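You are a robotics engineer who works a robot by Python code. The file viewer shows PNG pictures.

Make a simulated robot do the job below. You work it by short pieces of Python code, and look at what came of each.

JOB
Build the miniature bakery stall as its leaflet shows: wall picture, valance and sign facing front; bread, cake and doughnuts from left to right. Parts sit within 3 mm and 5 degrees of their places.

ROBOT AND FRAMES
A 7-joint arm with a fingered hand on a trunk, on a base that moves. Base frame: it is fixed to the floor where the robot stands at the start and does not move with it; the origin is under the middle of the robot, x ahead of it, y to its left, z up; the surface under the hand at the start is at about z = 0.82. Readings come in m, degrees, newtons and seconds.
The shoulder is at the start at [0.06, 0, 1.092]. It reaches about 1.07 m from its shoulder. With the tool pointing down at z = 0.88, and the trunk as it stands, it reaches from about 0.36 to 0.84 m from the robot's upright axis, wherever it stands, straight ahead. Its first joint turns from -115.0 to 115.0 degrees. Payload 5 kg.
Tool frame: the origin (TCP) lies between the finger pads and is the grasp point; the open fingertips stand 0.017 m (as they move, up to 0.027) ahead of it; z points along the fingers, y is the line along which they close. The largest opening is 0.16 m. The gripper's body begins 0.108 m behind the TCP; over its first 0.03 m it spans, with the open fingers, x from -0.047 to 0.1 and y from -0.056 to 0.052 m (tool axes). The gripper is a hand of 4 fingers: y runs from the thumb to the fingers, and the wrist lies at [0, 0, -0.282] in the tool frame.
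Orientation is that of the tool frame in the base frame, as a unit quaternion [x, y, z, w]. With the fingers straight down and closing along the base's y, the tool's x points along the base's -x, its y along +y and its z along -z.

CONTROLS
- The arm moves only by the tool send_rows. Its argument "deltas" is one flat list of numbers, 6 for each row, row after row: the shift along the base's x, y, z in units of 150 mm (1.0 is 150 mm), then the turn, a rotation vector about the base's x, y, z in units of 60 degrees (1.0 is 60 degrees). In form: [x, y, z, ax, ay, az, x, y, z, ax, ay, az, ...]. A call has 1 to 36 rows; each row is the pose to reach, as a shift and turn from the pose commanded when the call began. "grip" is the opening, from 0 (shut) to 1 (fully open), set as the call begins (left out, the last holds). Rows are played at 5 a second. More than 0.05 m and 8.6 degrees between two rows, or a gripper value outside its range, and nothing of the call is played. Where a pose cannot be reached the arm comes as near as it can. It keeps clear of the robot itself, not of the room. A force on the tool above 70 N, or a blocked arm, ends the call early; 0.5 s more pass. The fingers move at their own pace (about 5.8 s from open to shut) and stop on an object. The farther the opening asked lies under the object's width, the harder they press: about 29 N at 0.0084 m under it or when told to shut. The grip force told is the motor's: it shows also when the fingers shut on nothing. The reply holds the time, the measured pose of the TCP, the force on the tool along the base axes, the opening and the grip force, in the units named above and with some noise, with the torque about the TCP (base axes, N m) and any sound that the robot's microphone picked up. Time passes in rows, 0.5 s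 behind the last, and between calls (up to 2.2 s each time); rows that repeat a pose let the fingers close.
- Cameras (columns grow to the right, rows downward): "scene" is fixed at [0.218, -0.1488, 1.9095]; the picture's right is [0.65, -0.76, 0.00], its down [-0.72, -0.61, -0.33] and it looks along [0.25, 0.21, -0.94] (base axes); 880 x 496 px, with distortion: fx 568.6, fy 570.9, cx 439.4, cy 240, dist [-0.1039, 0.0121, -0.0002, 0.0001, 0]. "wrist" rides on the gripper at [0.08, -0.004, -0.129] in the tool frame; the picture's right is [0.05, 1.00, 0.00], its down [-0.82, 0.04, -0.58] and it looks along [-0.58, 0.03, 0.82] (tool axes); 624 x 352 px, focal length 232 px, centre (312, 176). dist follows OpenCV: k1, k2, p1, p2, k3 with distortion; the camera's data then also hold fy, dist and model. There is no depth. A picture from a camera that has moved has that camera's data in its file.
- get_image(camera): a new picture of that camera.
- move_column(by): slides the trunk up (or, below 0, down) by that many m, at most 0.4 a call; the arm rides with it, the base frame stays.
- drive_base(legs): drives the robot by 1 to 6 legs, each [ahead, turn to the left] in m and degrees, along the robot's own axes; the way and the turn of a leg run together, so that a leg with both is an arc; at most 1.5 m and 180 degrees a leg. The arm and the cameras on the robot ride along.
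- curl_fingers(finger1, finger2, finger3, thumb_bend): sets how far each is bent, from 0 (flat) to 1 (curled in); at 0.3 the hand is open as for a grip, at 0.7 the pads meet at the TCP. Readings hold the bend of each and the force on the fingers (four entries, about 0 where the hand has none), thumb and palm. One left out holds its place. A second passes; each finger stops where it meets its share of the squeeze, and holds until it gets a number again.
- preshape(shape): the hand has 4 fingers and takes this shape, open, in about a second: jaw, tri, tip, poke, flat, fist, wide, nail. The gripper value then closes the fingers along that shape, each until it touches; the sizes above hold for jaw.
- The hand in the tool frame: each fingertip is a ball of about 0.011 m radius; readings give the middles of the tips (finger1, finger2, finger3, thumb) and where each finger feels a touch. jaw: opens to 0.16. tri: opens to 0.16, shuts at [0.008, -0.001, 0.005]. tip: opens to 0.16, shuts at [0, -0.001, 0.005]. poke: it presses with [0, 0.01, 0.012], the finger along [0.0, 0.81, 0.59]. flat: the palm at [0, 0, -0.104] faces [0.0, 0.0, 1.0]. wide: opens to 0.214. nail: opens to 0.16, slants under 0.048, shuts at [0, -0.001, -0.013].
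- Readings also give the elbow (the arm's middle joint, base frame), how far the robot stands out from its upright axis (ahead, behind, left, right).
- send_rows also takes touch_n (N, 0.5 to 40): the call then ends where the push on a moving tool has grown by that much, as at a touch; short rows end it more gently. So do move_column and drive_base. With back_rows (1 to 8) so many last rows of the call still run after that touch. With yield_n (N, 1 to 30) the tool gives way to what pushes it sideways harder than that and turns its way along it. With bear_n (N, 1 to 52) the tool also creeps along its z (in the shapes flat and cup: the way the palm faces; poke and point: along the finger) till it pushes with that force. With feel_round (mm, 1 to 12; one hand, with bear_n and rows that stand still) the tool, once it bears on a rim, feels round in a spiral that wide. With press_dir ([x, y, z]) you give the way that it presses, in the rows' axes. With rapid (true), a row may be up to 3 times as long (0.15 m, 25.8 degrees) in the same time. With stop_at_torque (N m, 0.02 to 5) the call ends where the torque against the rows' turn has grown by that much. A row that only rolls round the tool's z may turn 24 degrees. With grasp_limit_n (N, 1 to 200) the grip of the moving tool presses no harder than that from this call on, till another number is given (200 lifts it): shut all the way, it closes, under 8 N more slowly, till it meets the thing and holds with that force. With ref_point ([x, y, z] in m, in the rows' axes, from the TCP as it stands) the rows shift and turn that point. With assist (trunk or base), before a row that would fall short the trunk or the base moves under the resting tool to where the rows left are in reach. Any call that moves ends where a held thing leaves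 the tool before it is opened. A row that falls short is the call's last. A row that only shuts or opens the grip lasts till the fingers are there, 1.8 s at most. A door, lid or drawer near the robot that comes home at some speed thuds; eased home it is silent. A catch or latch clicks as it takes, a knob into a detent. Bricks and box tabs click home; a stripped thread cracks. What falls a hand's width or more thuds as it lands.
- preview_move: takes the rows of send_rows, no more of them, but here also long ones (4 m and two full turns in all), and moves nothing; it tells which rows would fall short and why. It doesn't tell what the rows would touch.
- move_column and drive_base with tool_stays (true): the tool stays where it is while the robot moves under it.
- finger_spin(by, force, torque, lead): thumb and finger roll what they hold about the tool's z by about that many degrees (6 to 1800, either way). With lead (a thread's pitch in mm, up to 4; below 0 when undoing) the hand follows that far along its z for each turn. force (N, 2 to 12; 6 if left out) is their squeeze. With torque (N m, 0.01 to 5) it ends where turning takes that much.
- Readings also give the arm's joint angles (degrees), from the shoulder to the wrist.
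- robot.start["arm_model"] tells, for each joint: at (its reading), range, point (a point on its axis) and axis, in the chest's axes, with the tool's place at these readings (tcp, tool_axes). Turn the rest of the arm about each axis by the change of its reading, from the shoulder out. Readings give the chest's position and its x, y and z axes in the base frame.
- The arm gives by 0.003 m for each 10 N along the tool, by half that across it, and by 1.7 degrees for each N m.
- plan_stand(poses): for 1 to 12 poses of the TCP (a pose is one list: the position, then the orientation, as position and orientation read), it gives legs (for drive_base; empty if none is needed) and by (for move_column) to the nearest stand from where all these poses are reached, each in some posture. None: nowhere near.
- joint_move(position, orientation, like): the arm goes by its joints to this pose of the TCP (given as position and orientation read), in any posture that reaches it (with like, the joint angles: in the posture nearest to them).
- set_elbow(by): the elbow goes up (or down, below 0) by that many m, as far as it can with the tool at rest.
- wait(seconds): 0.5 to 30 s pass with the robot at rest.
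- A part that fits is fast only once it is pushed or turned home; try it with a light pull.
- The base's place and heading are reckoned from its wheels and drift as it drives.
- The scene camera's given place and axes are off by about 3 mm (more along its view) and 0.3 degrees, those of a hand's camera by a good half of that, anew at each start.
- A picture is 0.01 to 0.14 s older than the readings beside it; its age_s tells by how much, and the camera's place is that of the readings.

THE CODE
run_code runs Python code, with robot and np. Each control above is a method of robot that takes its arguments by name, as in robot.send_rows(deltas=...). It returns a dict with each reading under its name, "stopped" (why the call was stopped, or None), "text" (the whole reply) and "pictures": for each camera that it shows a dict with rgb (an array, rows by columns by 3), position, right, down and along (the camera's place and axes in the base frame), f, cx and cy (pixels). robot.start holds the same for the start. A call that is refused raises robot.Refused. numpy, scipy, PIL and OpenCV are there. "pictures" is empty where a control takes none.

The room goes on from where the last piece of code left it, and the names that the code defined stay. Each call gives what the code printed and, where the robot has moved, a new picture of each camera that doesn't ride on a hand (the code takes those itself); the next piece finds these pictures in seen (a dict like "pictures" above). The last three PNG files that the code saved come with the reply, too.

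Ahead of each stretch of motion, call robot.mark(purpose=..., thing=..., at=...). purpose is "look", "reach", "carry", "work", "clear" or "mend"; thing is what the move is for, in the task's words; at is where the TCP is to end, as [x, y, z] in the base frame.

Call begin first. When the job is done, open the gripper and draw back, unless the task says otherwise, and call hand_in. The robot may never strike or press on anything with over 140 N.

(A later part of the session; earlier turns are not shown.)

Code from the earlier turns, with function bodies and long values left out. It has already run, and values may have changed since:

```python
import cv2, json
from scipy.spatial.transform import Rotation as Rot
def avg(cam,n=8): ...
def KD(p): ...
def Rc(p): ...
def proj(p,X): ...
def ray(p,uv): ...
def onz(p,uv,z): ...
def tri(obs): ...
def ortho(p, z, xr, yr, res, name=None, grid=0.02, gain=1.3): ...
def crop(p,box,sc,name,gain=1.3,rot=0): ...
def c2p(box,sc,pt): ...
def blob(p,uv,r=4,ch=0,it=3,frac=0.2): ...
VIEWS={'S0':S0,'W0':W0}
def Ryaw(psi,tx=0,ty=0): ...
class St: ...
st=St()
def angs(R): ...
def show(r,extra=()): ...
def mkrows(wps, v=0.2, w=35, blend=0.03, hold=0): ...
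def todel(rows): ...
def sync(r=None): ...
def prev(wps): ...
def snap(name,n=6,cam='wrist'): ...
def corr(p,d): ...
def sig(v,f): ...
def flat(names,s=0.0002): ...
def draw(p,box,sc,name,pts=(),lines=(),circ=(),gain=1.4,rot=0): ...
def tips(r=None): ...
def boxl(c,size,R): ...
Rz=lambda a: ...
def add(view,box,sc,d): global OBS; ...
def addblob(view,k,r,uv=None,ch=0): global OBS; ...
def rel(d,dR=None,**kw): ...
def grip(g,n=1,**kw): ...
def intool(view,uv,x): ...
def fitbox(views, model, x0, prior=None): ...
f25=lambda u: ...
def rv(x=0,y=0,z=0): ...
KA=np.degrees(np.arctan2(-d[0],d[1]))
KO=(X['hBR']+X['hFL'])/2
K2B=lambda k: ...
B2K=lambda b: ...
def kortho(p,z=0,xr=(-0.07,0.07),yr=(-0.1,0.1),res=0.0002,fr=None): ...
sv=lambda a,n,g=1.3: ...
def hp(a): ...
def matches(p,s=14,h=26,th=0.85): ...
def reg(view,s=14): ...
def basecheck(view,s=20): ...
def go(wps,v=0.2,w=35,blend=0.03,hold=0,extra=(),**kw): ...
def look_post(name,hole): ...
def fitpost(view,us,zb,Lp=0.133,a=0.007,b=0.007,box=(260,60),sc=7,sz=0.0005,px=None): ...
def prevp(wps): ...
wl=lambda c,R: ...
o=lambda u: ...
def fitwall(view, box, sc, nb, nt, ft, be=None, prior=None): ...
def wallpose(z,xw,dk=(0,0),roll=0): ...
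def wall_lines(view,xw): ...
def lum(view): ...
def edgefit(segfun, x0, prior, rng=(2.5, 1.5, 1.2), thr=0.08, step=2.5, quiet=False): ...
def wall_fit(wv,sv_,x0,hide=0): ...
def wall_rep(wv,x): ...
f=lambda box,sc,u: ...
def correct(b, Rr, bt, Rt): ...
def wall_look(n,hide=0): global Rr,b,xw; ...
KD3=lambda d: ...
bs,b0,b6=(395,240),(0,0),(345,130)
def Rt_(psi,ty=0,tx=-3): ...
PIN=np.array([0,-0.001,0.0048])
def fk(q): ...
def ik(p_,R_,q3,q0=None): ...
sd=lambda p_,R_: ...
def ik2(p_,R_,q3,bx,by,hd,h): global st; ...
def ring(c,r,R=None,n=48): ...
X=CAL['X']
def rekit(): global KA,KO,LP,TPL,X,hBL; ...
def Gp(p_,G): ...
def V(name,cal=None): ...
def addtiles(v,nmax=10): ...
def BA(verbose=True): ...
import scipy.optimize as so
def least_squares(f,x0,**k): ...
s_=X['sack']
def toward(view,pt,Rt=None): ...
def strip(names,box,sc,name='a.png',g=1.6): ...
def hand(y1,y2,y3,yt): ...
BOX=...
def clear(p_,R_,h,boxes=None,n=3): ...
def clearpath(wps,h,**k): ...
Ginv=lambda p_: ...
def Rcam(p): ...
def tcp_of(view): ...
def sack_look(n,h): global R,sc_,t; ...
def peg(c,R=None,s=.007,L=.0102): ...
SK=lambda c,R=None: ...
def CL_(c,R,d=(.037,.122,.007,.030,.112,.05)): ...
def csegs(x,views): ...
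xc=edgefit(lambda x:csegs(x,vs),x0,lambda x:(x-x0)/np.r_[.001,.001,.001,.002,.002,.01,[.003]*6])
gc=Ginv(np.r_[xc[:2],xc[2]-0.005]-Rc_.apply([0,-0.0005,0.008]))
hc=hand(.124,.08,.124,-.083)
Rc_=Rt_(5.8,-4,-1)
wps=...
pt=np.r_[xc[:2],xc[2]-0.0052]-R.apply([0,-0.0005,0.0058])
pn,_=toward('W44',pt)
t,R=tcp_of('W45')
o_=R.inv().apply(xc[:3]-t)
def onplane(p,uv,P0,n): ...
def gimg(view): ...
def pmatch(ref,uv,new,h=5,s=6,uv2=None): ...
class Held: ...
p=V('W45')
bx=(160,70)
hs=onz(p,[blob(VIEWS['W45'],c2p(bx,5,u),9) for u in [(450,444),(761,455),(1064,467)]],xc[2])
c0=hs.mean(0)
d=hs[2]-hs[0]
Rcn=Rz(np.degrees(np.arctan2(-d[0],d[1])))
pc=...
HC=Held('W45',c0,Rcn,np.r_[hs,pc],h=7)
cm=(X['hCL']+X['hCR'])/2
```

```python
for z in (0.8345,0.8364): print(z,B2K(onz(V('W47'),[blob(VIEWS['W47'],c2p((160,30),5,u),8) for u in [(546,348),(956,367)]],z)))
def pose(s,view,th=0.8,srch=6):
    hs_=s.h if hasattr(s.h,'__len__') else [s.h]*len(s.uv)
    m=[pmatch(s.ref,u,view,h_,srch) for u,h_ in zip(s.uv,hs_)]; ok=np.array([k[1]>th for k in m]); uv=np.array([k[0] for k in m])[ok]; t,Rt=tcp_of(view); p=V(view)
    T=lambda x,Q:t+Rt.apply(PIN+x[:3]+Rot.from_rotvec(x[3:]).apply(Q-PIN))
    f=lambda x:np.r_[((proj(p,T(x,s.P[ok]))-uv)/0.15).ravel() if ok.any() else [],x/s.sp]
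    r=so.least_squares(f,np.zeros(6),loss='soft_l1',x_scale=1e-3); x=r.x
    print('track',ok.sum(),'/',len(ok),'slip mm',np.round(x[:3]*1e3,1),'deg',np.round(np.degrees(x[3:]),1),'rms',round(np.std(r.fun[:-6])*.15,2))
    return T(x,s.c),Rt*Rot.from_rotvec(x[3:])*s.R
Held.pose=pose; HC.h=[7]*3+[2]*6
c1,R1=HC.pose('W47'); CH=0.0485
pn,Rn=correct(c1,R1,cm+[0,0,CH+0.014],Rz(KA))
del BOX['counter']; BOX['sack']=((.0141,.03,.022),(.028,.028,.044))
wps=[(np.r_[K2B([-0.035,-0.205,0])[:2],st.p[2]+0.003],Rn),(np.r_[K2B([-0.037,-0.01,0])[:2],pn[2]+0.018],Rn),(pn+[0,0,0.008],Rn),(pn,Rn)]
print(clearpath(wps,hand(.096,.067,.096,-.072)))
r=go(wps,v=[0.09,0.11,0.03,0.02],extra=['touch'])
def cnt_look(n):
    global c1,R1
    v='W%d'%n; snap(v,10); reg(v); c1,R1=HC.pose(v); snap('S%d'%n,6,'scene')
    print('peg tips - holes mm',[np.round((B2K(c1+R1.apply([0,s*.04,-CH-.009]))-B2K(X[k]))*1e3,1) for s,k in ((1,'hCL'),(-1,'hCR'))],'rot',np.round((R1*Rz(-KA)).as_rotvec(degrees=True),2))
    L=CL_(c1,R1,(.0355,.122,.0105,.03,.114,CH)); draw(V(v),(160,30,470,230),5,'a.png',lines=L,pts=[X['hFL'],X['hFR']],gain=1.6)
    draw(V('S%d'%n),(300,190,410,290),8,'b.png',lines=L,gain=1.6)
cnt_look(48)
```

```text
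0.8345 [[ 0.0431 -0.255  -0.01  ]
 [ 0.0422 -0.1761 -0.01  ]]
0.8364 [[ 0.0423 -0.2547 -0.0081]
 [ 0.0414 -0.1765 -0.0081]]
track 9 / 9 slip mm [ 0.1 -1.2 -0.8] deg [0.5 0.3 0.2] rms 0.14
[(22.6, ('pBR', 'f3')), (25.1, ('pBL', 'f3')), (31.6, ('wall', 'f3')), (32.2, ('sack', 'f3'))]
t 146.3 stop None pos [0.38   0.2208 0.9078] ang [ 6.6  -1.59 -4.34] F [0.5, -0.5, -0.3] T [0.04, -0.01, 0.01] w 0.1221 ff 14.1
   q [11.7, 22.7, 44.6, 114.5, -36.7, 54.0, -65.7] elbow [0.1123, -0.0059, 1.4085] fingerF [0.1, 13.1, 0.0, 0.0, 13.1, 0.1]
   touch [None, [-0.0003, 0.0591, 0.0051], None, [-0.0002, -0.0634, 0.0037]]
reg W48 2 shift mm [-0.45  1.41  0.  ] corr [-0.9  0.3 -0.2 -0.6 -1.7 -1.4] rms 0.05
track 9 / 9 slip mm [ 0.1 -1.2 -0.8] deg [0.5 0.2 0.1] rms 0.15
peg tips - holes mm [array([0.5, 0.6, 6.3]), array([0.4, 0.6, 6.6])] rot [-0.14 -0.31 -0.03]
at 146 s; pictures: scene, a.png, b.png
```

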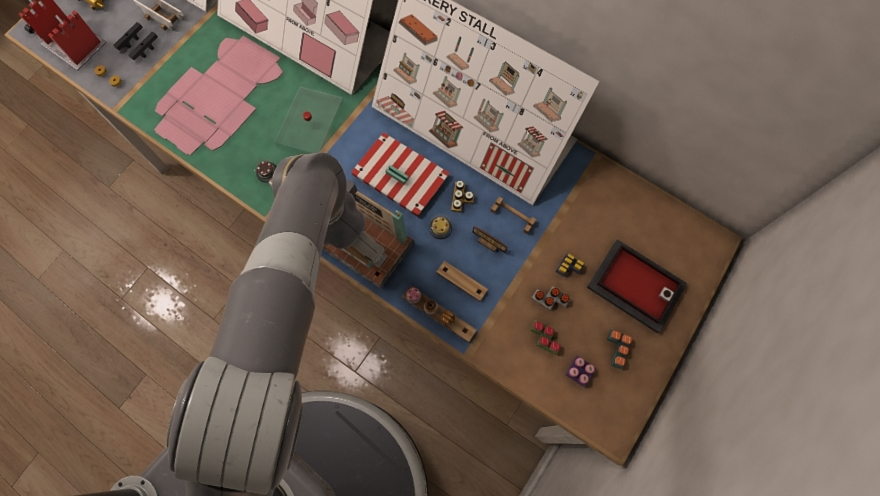

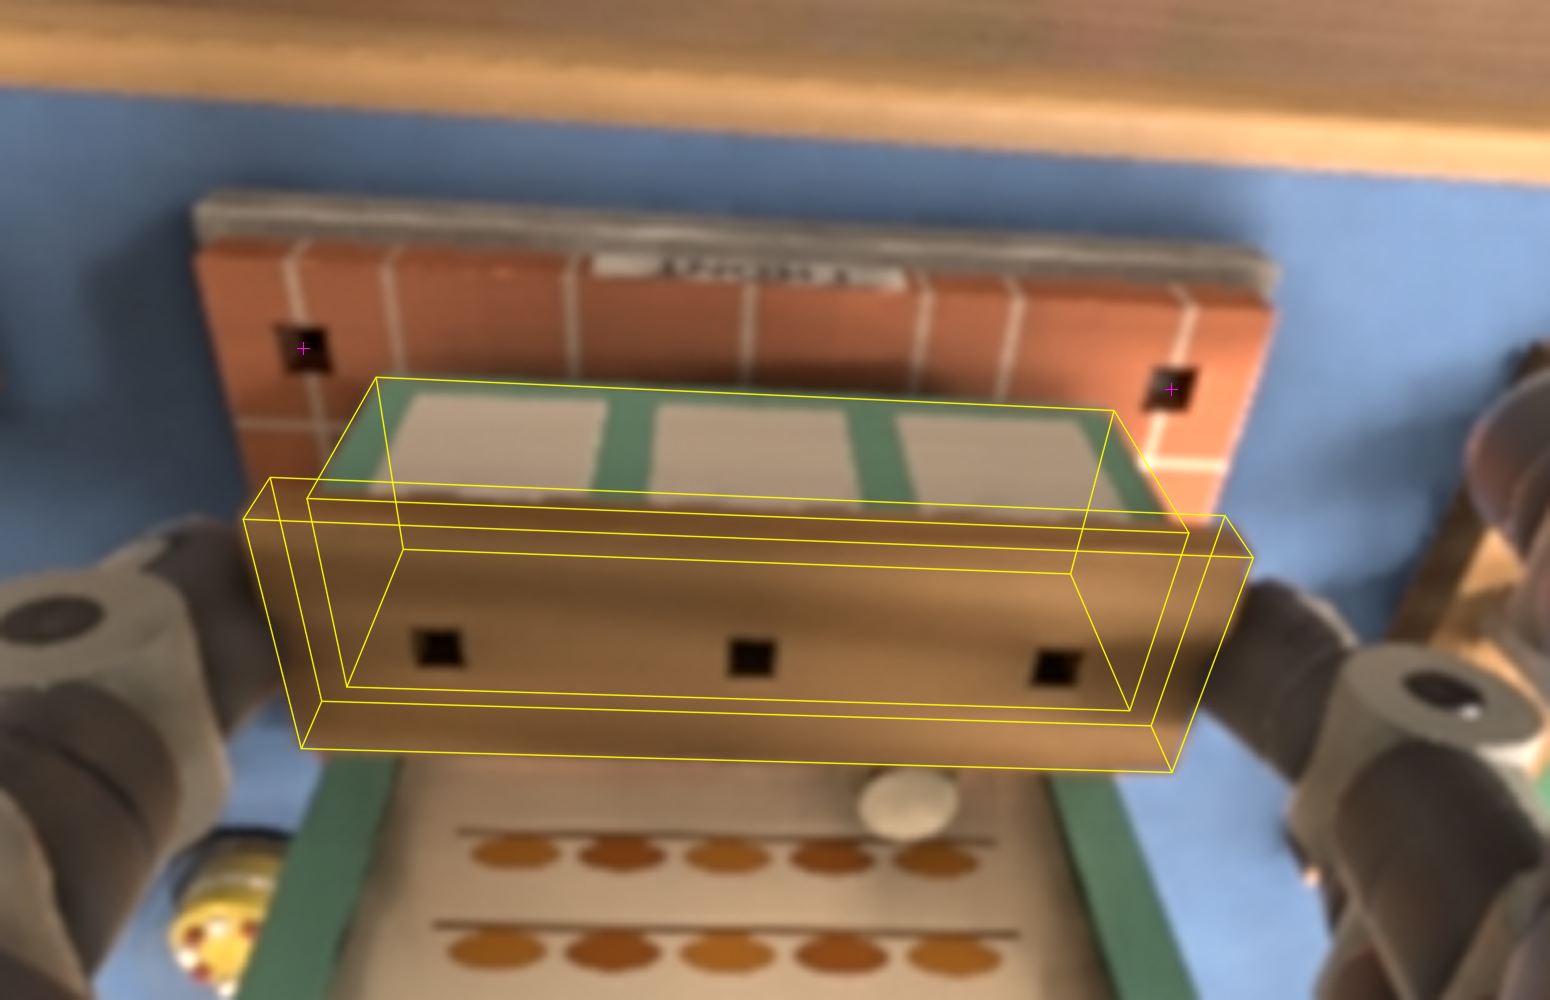

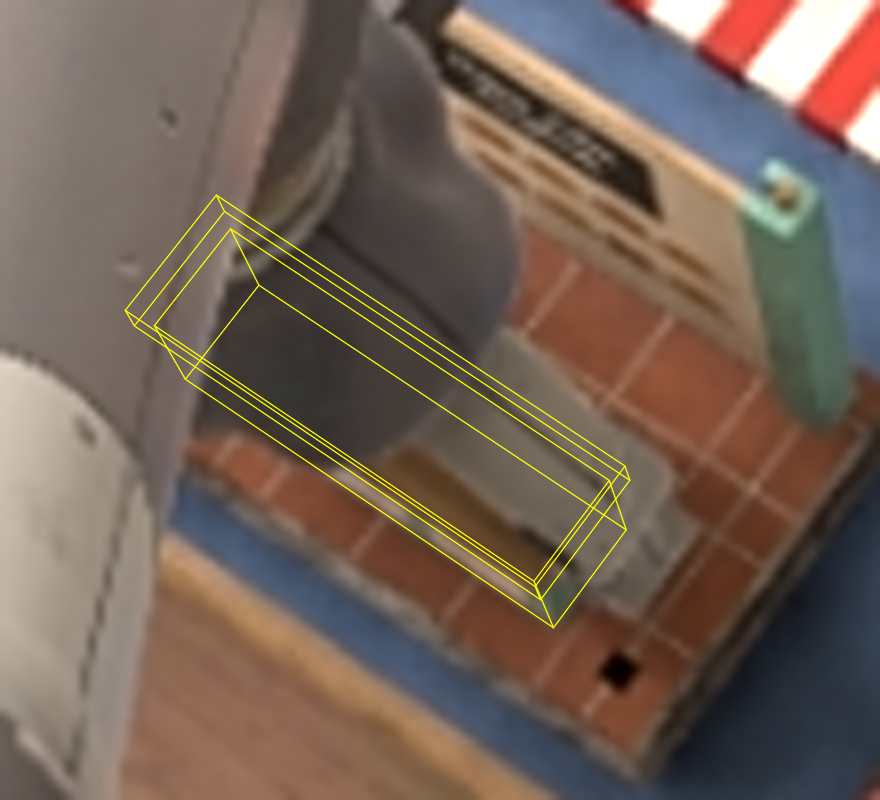

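```python
q=st.p+KD3([-0.0005,-0.0006,-0.003])
r=go([(q,st.R),(q-[0,0,0.016],st.R)],v=[0.008,0.01],touch_n=3)
cnt_look(49)
```

```text
t 148.8 stop stopped in row 10: the force on the tool changed by as much as was asked; the commanded pose now lies on the row's line, as far along as the tool got pos [0.3811 0.2189 0.8956] ang [ 6.6  -1.59 -4.34] F [1.0, 0.7, 1.1] T [-0.03, -0.01, -0.02] w 0.1219 ff 13.9
   q [10.9, 23.8, 43.6, 115.2, -37.5, 52.1, -64.0] elbow [0.1219, -0.0069, 1.4037] fingerF [0.0, 14.2, 0.0, 0.0, 13.6, 0.1]
reg W49 2 shift mm [-1.73  0.08  0.  ] corr [-0.1  1.2 -0.  -1.9 -0.6  0.8] rms 0.04
track 9 / 9 slip mm [ 0.2 -1.3 -1.3] deg [0.3 0.3 0. ] rms 0.18
peg tips - holes mm [array([ 0.4,  0. , -6.2]), array([ 0.5,  0. , -6.3])] rot [ 0.05 -0.3   0.13]
at 149 s; pictures: scene, a.png, b.png
```

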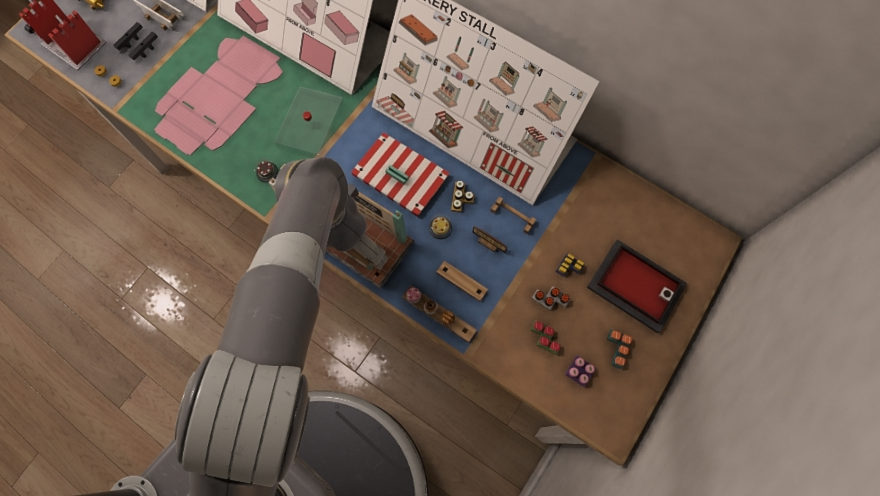

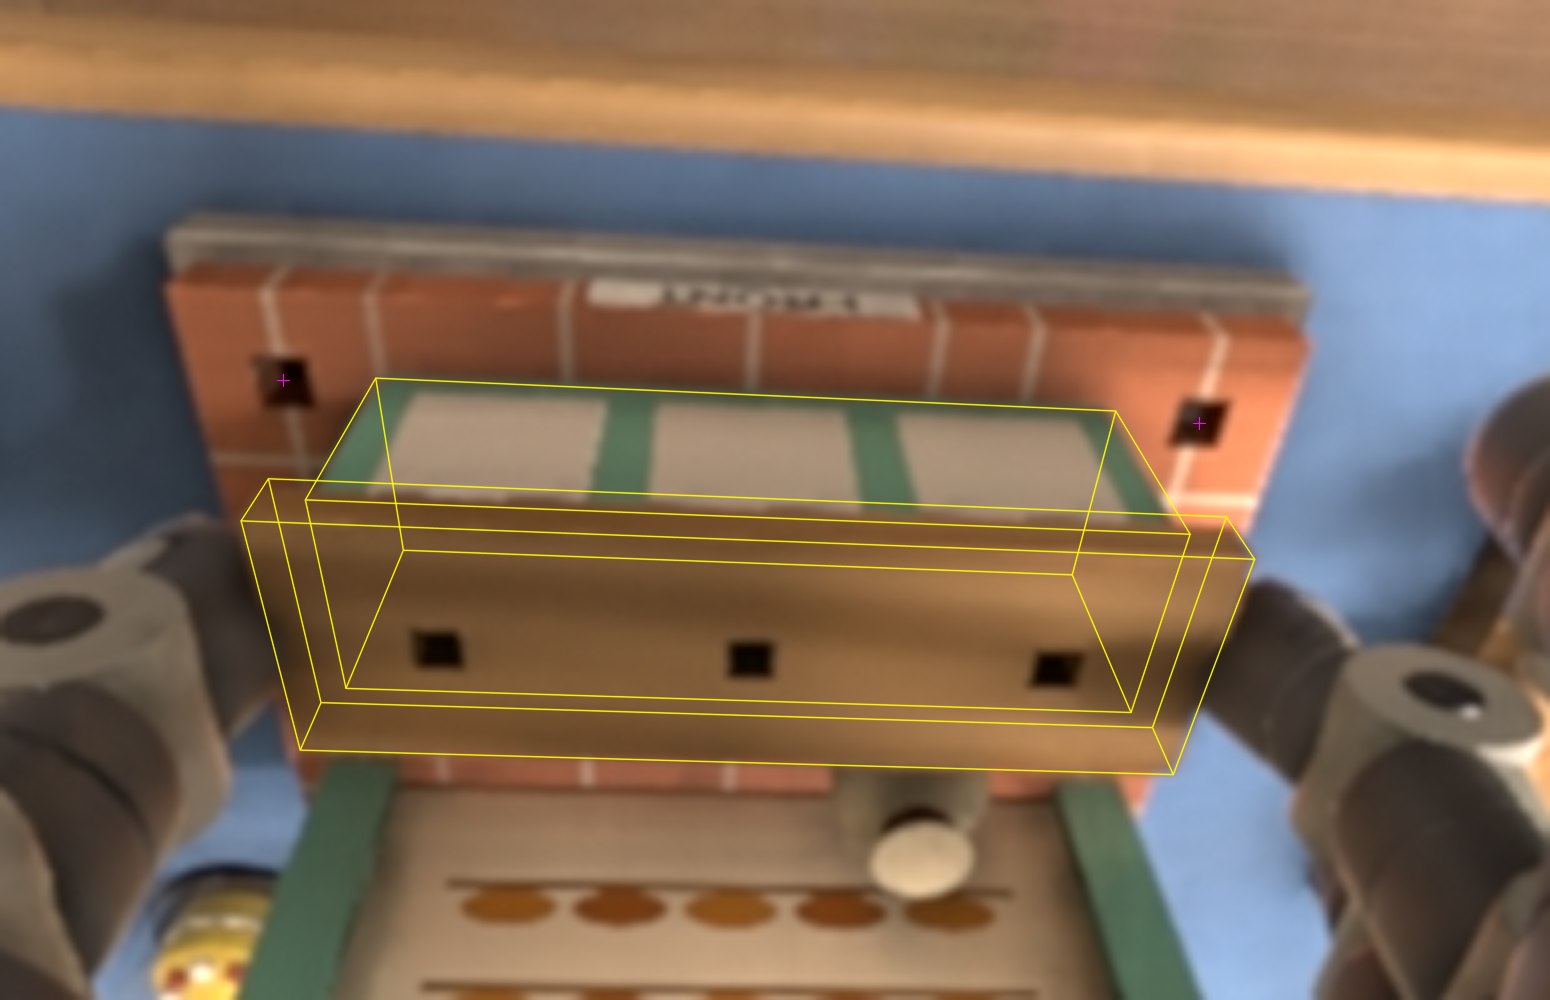

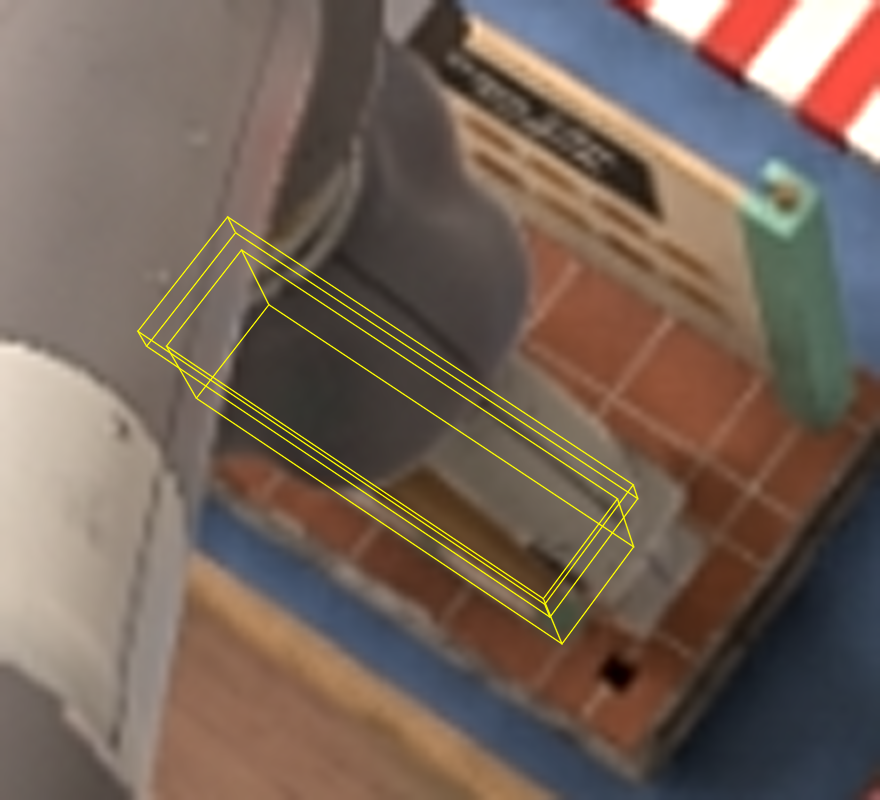

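```python
robot.mark(purpose='clear',thing='counter',at=[float(v) for v in st.p+[0,0,0.04]])
grip(0.138)
r=go([(st.p+KD3([-0.003,-0.002,0.04]),st.R)],v=0.08)
snap('W50',10); reg('W50')
draw(V('W50'),(160,20,470,220),5,'a.png',lines=CL_(cm+[0,0,.0515],Rz(KA),(.0355,.122,.0095,.03,.114,.0515)),gain=1.6)
FO={k:K2B([-0.0368,y,-0.009]) for k,y in (('bread',-.2354),('dn',-.1954),('cake',-.1554))}
L=[ring(FO['bread']+[0,0,z],r) for z,r in ((0,.0115),(.012,.0135))]+[ring(FO['dn']+[0,0,z],r) for z,r in ((.002,.014),(.02,.008))]+[ring(FO['cake']+[0,0,z],r) for z,r in ((.002,.014),(.018,.012))]
draw(V('W31'),(310,85,400,165),12,'b.png',lines=L,gain=2)
draw(V('W43'),(0,0,125,80),11,'c.png',lines=L,gain=1.7)
```

```text
t 150.3 stop None pos [0.3808 0.2185 0.8953] ang [ 6.6  -1.59 -4.34] F [0.4, -0.3, 0.0] T [0.0, 0.01, -0.01] w 0.1376 ff 0.0
   q [10.9, 23.8, 43.6, 115.3, -37.4, 52.0, -64.0] elbow [0.1219, -0.0069, 1.4037] fingerF [0.1, 0.1, 0.1, 0.0, 0.1, 0.1]
   fingertips [[0.0301, 0.1233, -0.014], [0.0004, 0.0787, 0.0065], [-0.0304, 0.1237, -0.0135], [-0.0002, -0.0818, 0.0038]]
t 151.8 stop None pos [0.3771 0.2171 0.9345] ang [ 6.6  -1.58 -4.45] F [0.1, 0.5, 0.4] T [0.0, 0.02, 0.01] w 0.1378 ff 0.0
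   q [13.6, 19.5, 46.1, 113.9, -34.2, 57.3, -69.4] elbow [0.0944, -0.0114, 1.4177] fingerF [0.1, 0.1, 0.0, 0.0, 0.0, 0.0]
reg W50 2 shift mm [-0.08  0.9   0.  ] corr [-0.4 -0.1  0.3 -0.  -1.6 -0.6] rms 0.05
at 152 s; pictures: scene, a.png, b.png, c.png
```

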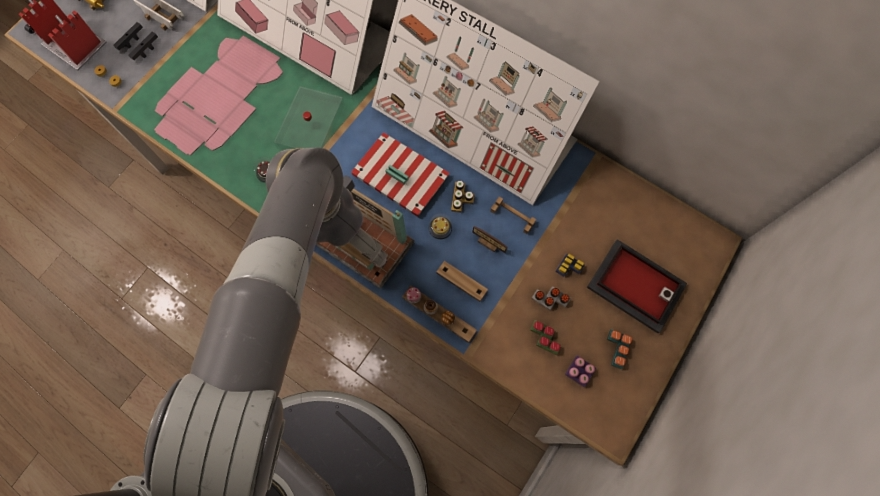

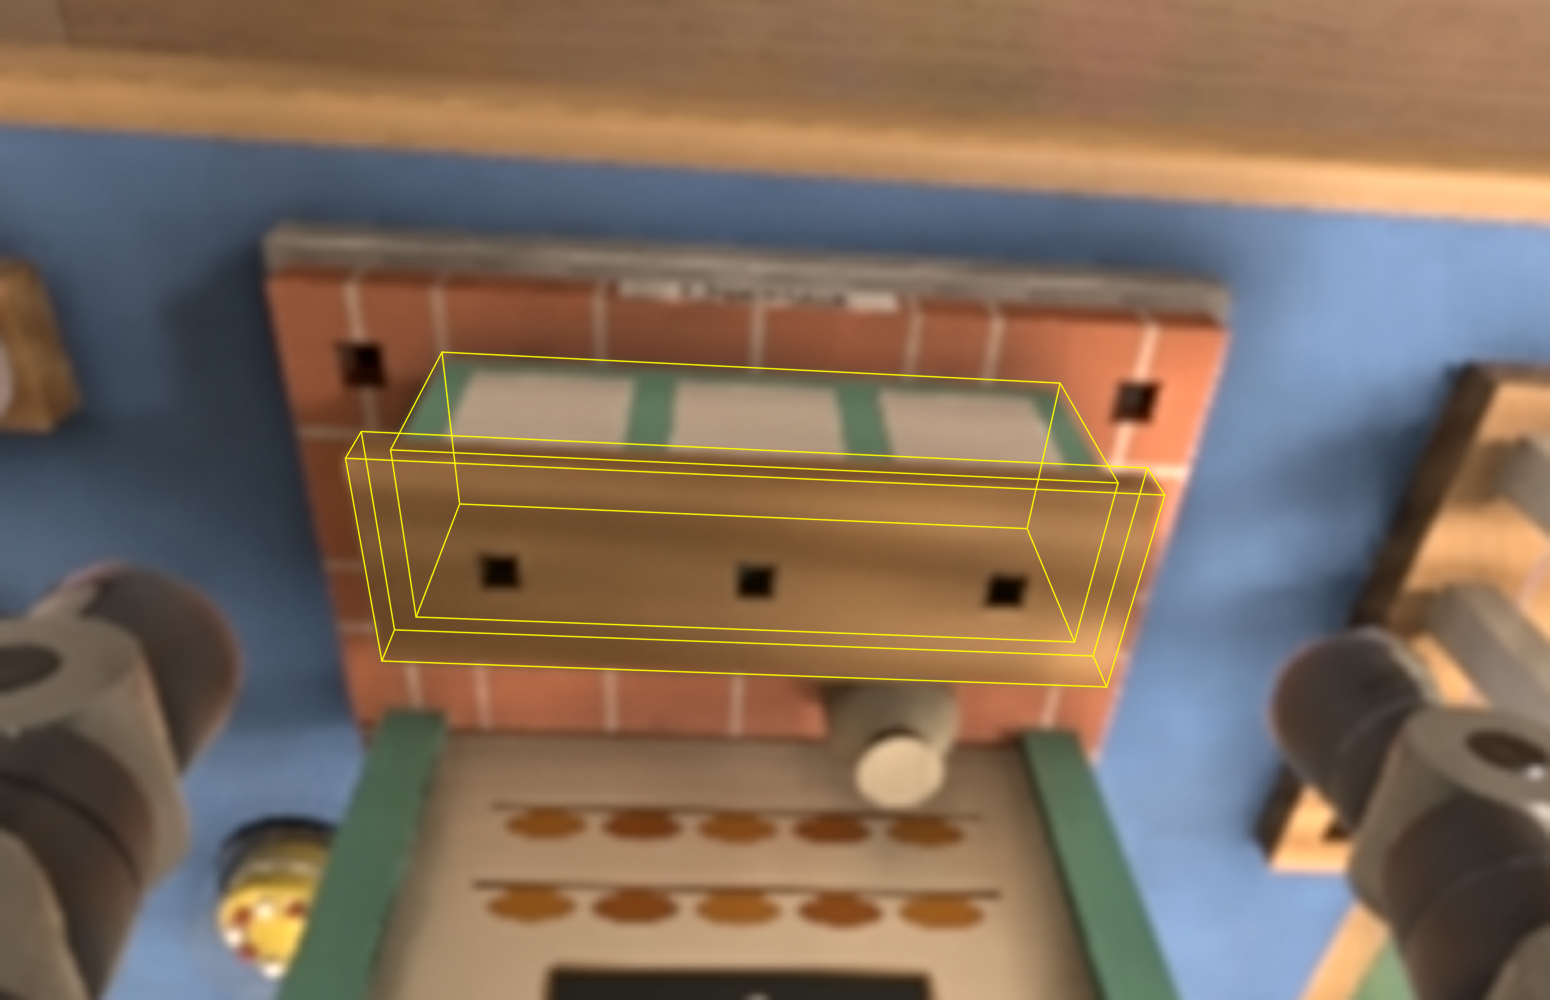

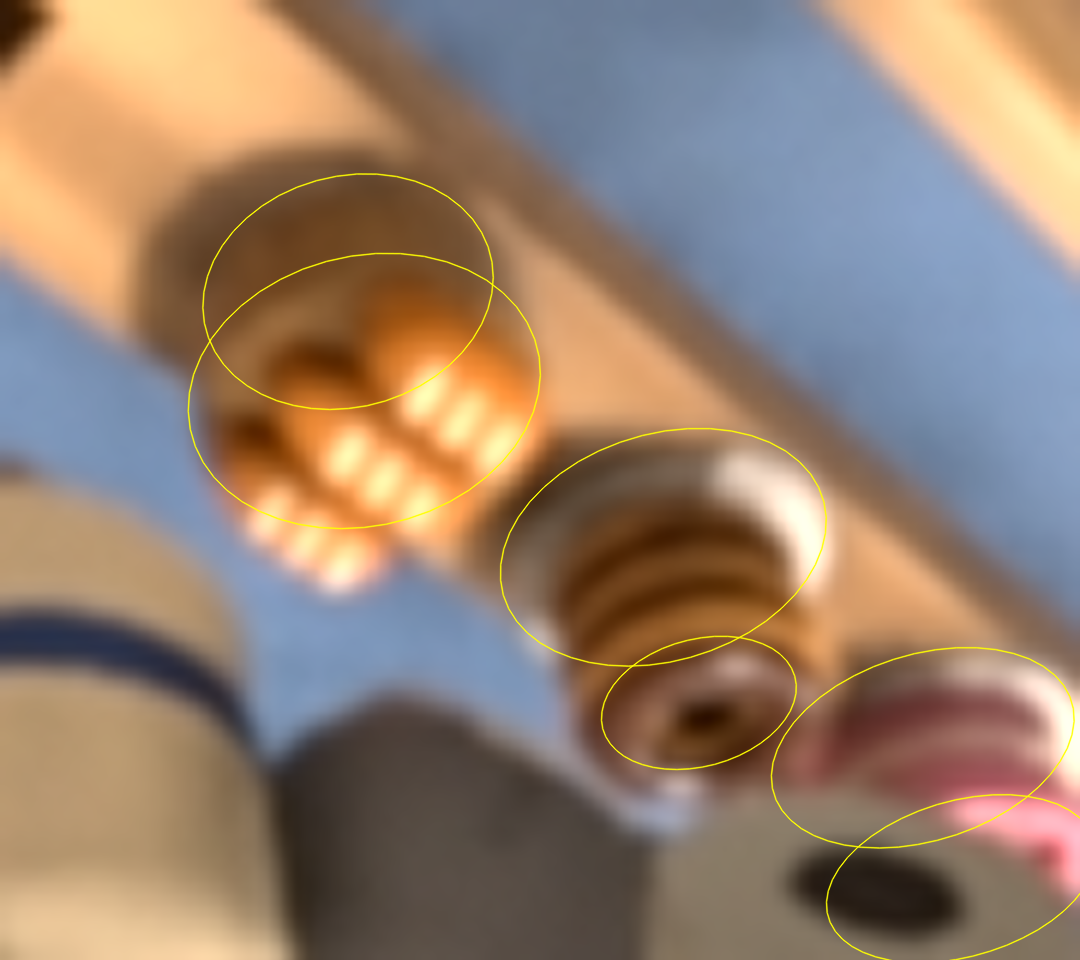

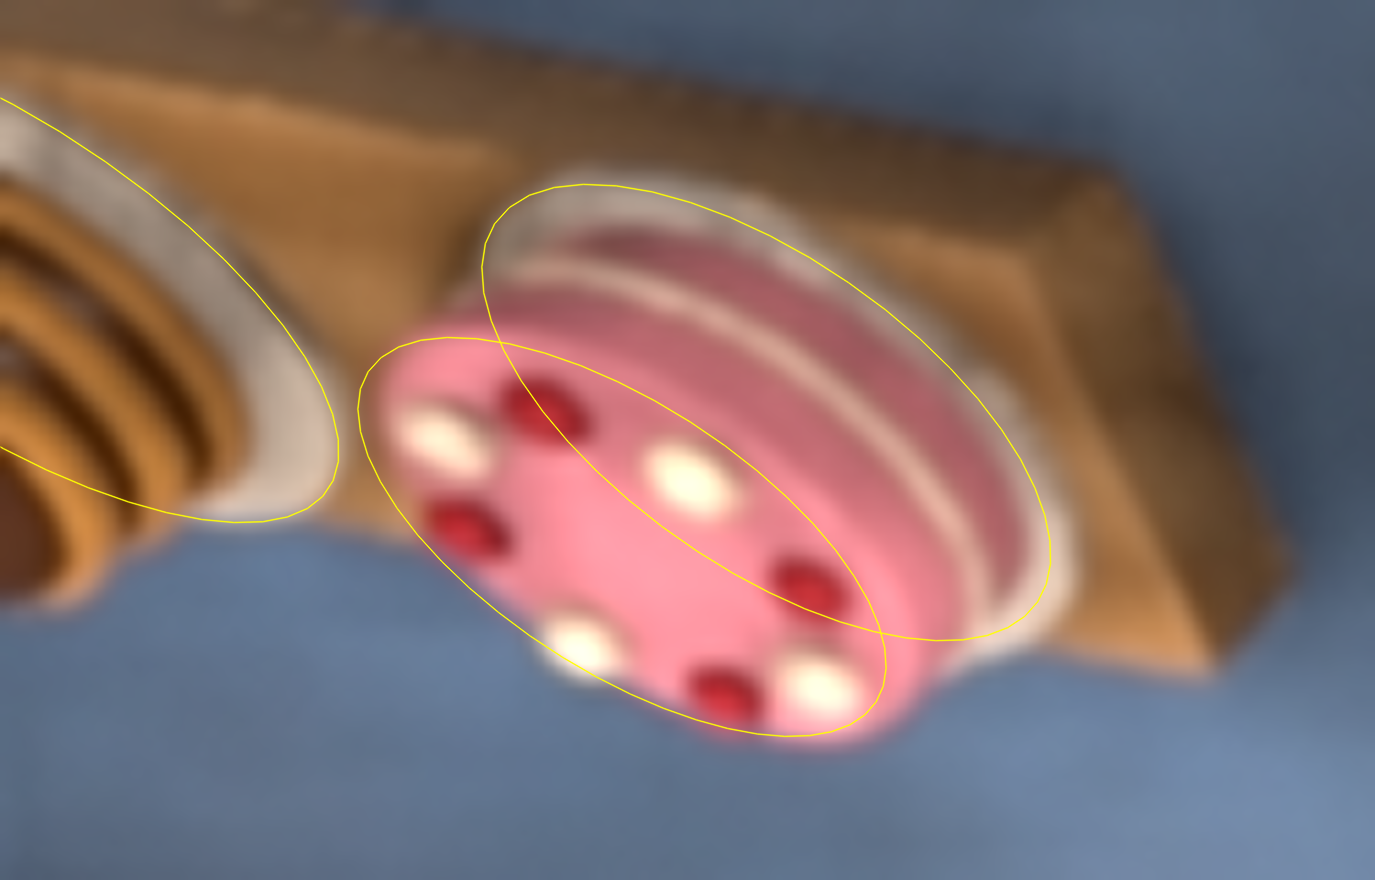

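```python
o43=lambda u:c2p((0,0),11,u)
print(tri([(V('W43'),o43((1222,680))),(V('S16'),c2p(bs,10,(158,452))),(V('W6'),c2p(b6,10,(82,188)))]))
print(tri([(V('W43'),o43((1022,262))),(V('S16'),c2p(bs,10,(72,567)))]))
s48=[blob(VIEWS['S48'],proj(V('S48'),K2B([.043,y,-.011]))[0],4) for y in (-.256,-.176)]
for a,u in zip(s48,[(546,348),(956,367)]): print(tri([(V('S48'),a),(V('W47'),blob(VIEWS['W47'],c2p((160,30),5,u),8))]))
CHh=onz(V('W50'),[blob(VIEWS['W50'],c2p((160,20),5,u),8) for u in [(1006,591),(756,581),(500,571)]],KO[2]+0.0515); print(B2K(CHh))
BOX['counter']=((-.03,0,.026),(.036,.122,.0515)); BOX['tray']=((-.0368,-.215,-.016),(.030,.158,.012)); BOX['stand']=((.043,-.216,-.016),(.03,.105,.01))
hf=hand(.096,.022,.096,-.0245); ho=hand(.124,.03,.124,-.033)
for ps_ in (45,52,60):
    for ty in (-10,-16):
        Rf=Rt_(KA+ps_,ty); B={k:v for k,v in BOX.items() if k not in('bread',)}
        print(ps_,ty,'pick',clear(FO['bread']+[0,0,.010]-Rf.apply(PIN),Rf,ho,B),'place',clear(CHh[0]+[0,0,.0115]-Rf.apply(PIN),Rf,ho,B))
```

```text
(array([0.405 , 0.081 , 0.8335]), [array([ 1.3, -0.2]), array([-0.2, -0.2]), array([1. , 0.2])])
(array([0.3767, 0.0779, 0.835 ]), [array([-0.3, -0.5]), array([ 0. , -0.1])])
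(array([ 0.482 , -0.0301,  0.8323]), [array([ 0. , -0.2]), array([-0.2, -0.3])])
(array([0.4743, 0.0501, 0.8288]), [array([-0., -0.]), array([-0.,  0.])])
[[-0.0302  0.0399  0.0515]
 [-0.03   -0.0002  0.0515]
 [-0.0298 -0.0404  0.0515]]
45 -10 pick [(-0.8, 'dn', 'f2'), (0.8, 'tray', 'th'), (8.1, 'table', 'th')] place [(-0.7, 'counter', 'th'), (7.7, 'sack', 'th'), (10.6, 'wall', 'th')]
45 -16 pick [(-0.8, 'dn', 'f2'), (0.8, 'tray', 'th'), (8.2, 'table', 'th')] place [(-0.6, 'counter', 'th'), (7.7, 'sack', 'th'), (14.7, 'wall', 'th')]
52 -10 pick [(2.5, 'tray', 'th'), (2.8, 'dn', 'f2'), (8.1, 'table', 'th')] place [(0.6, 'counter', 'th'), (4.5, 'wall', 'th'), (6.8, 'sack', 'th')]
52 -16 pick [(2.5, 'tray', 'th'), (2.9, 'dn', 'f2'), (8.2, 'table', 'th')] place [(0.6, 'counter', 'th'), (6.8, 'sack', 'th'), (8.1, 'wall', 'th')]
60 -10 pick [(4.3, 'tray', 'th'), (6.9, 'dn', 'f2'), (8.1, 'table', 'th')] place [(-1.7, 'wall', 'th'), (2.1, 'counter', 'th'), (6.3, 'sack', 'th')]
60 -16 pick [(4.4, 'tray', 'th'), (6.9, 'dn', 'f2'), (8.2, 'table', 'th')] place [(1.2, 'wall', 'th'), (2.2, 'counter', 'th'), (6.3, 'sack', 'th')]
at 152 s; pictures: none, as the robot has not moved
```

```python
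for k in FO: FO[k][2]=0.834
Rf=Rt_(KA+54,-16); gb=Ginv(FO['bread']+[0,0,.0115]-Rf.apply(PIN))
robot.mark(purpose='reach',thing='bread',at=[float(v) for v in gb])
wps=[(K2B([-0.055,-0.12,0.09]),Rt_(KA+27,-10)),(gb+[0,0,0.06],Rf),(gb+[0,0,0.033],Rf)]
print(clearpath(wps,hc,n=5)); t=robot.preview_move(deltas=todel(wps+[(gb,Rf)]))['text']; print(t)
if t.startswith('every'):
    r=go(wps,v=[0.08,0.08,0.04],grip=0.038/0.16,extra=['fingertips'])
    snap('W51',10); snap('S51',10,'scene'); basecheck('S51')
    draw(V('W51'),(260,70,400,170),10,'a.png',lines=[ring(FO['bread']+[0,0,z],r) for z,r in ((0,.0115),(.0135,.0135))],pts=[np.r_[s_[:2],.834]],gain=1.8)
    draw(V('S51'),(300,160,420,290),8,'b.png',pts=CHh,lines=CL_(cm+[0,0,.0515],Rz(KA),(.0355,.122,.0095,.03,.114,.0515))[:1],gain=1.6)
```

```text
[(20.7, ('w1', 'f3')), (23.4, ('counter', 'f2')), (24.1, ('w2', 'f3')), (31.8, ('stand', 'th'))]
every row is in reach
fingertips at the last pose, as now bent (base frame): [[0.273, 0.012, 0.861], [0.329, 0.021, 0.848], [0.301, 0.063, 0.879], [0.469, -0.058, 0.842]]
t 156.3 stop None pos [ 0.3975 -0.0203  0.8824] ang [ 60.88  -3.09 -16.09] F [-0.2, -1.1, -0.2] T [0.0, 0.03, 0.03] w 0.0375 ff 0.0
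   q [64.0, 31.2, 61.5, 120.7, -29.6, 47.7, -157.4] elbow [0.0635, -0.1791, 1.3846] fingerF [0.0, 0.0, 0.1, 0.0, 0.1, 0.0]
   fingertips [[0.03, 0.1218, -0.0116], [-0.0003, 0.0294, 0.0062], [-0.0303, 0.1252, -0.0148], [-0.0008, -0.032, 0.0049]]
base S51 10 shift mm [-0.15  0.05] deg 0.16
at 156 s; pictures: scene, a.png, b.png
```

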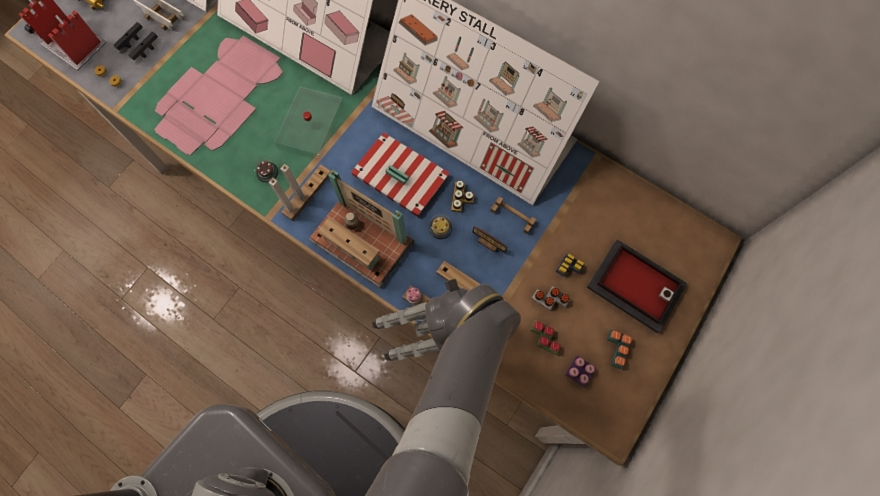

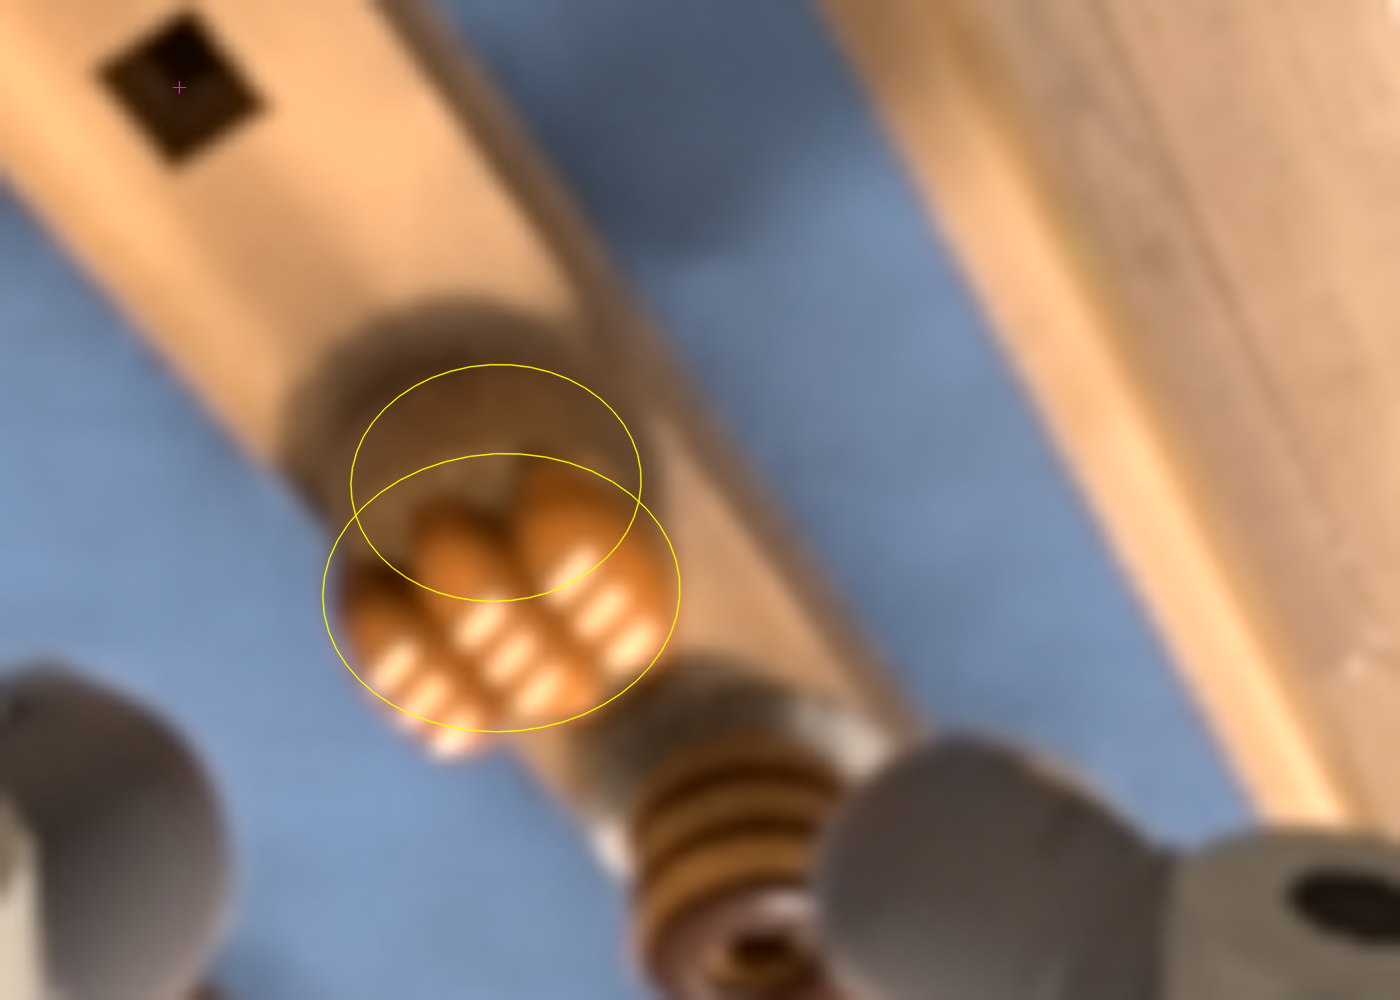

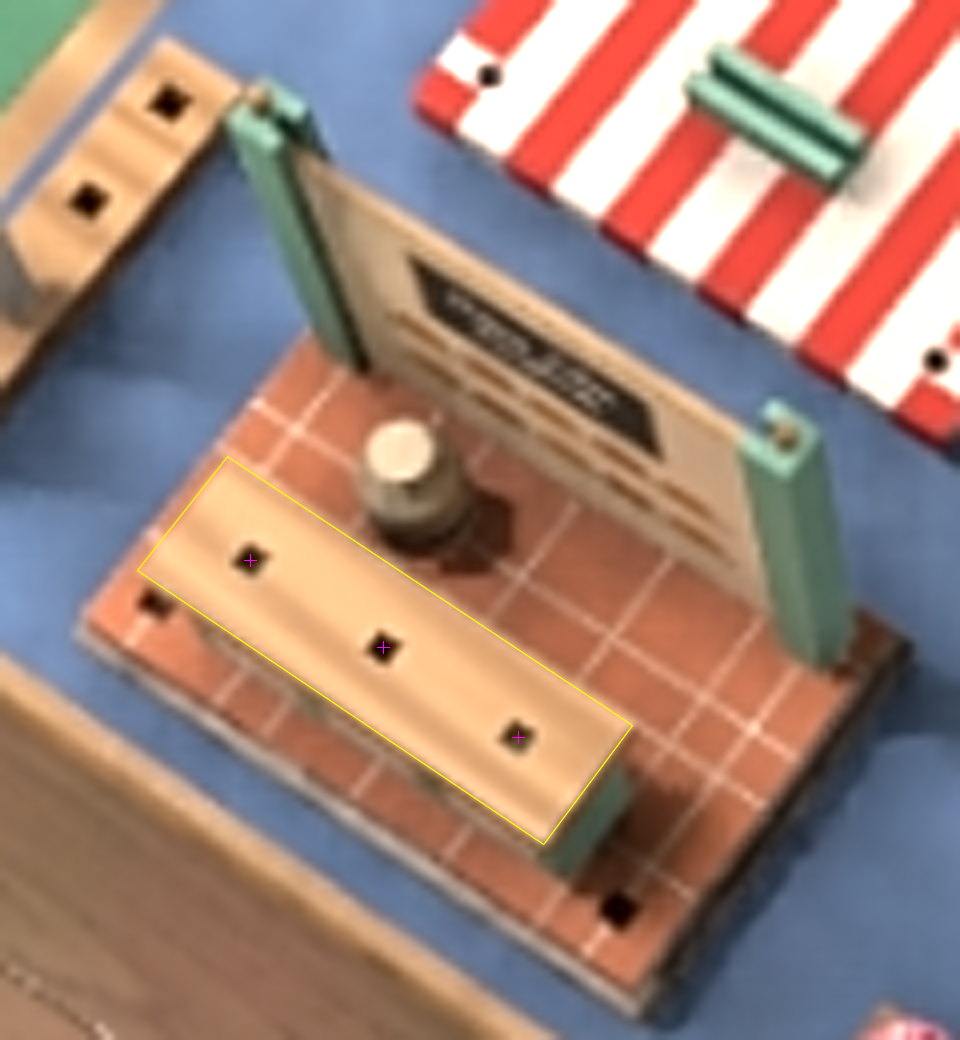

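```python
t,R=tcp_of('W51'); pn,_=toward('W51',FO['bread']+[0,0,.0105]-R.apply(PIN)); print(pn-st.p)
pn[:2]=st.p[:2]+0.6*(pn-st.p)[:2]
r=go([(pn+[0,0,0.018],st.R),(pn,st.R)],v=0.035)
snap('W52',12); t,R=tcp_of('W52'); print('in tool',R.inv().apply(FO['bread']+[0,0,.0105]-t))
draw(V('W52'),(250,80,380,190),10,'a.png',lines=[ring(FO['bread']+[0,0,z],r) for z,r in ((0,.0115),(.012,.0135))],pts=[np.r_[s_[:2],.834],X['bread']],gain=1.9)
```

```text
[ 0.001   0.0022 -0.033 ]
t 158.1 stop None pos [ 0.3985 -0.0177  0.85  ] ang [ 60.88  -3.09 -16.09] F [0.9, 0.2, -0.1] T [0.01, -0.01, -0.02] w 0.0375 ff 0.0
   q [60.3, 34.3, 57.3, 121.6, -31.8, 43.0, -154.0] elbow [0.0794, -0.1869, 1.3709] fingerF [0.0, 0.0, 0.1, 0.0, 0.1, 0.1]
in tool [-0.     -0.0012  0.0061]
at 158 s; pictures: scene, a.png
```

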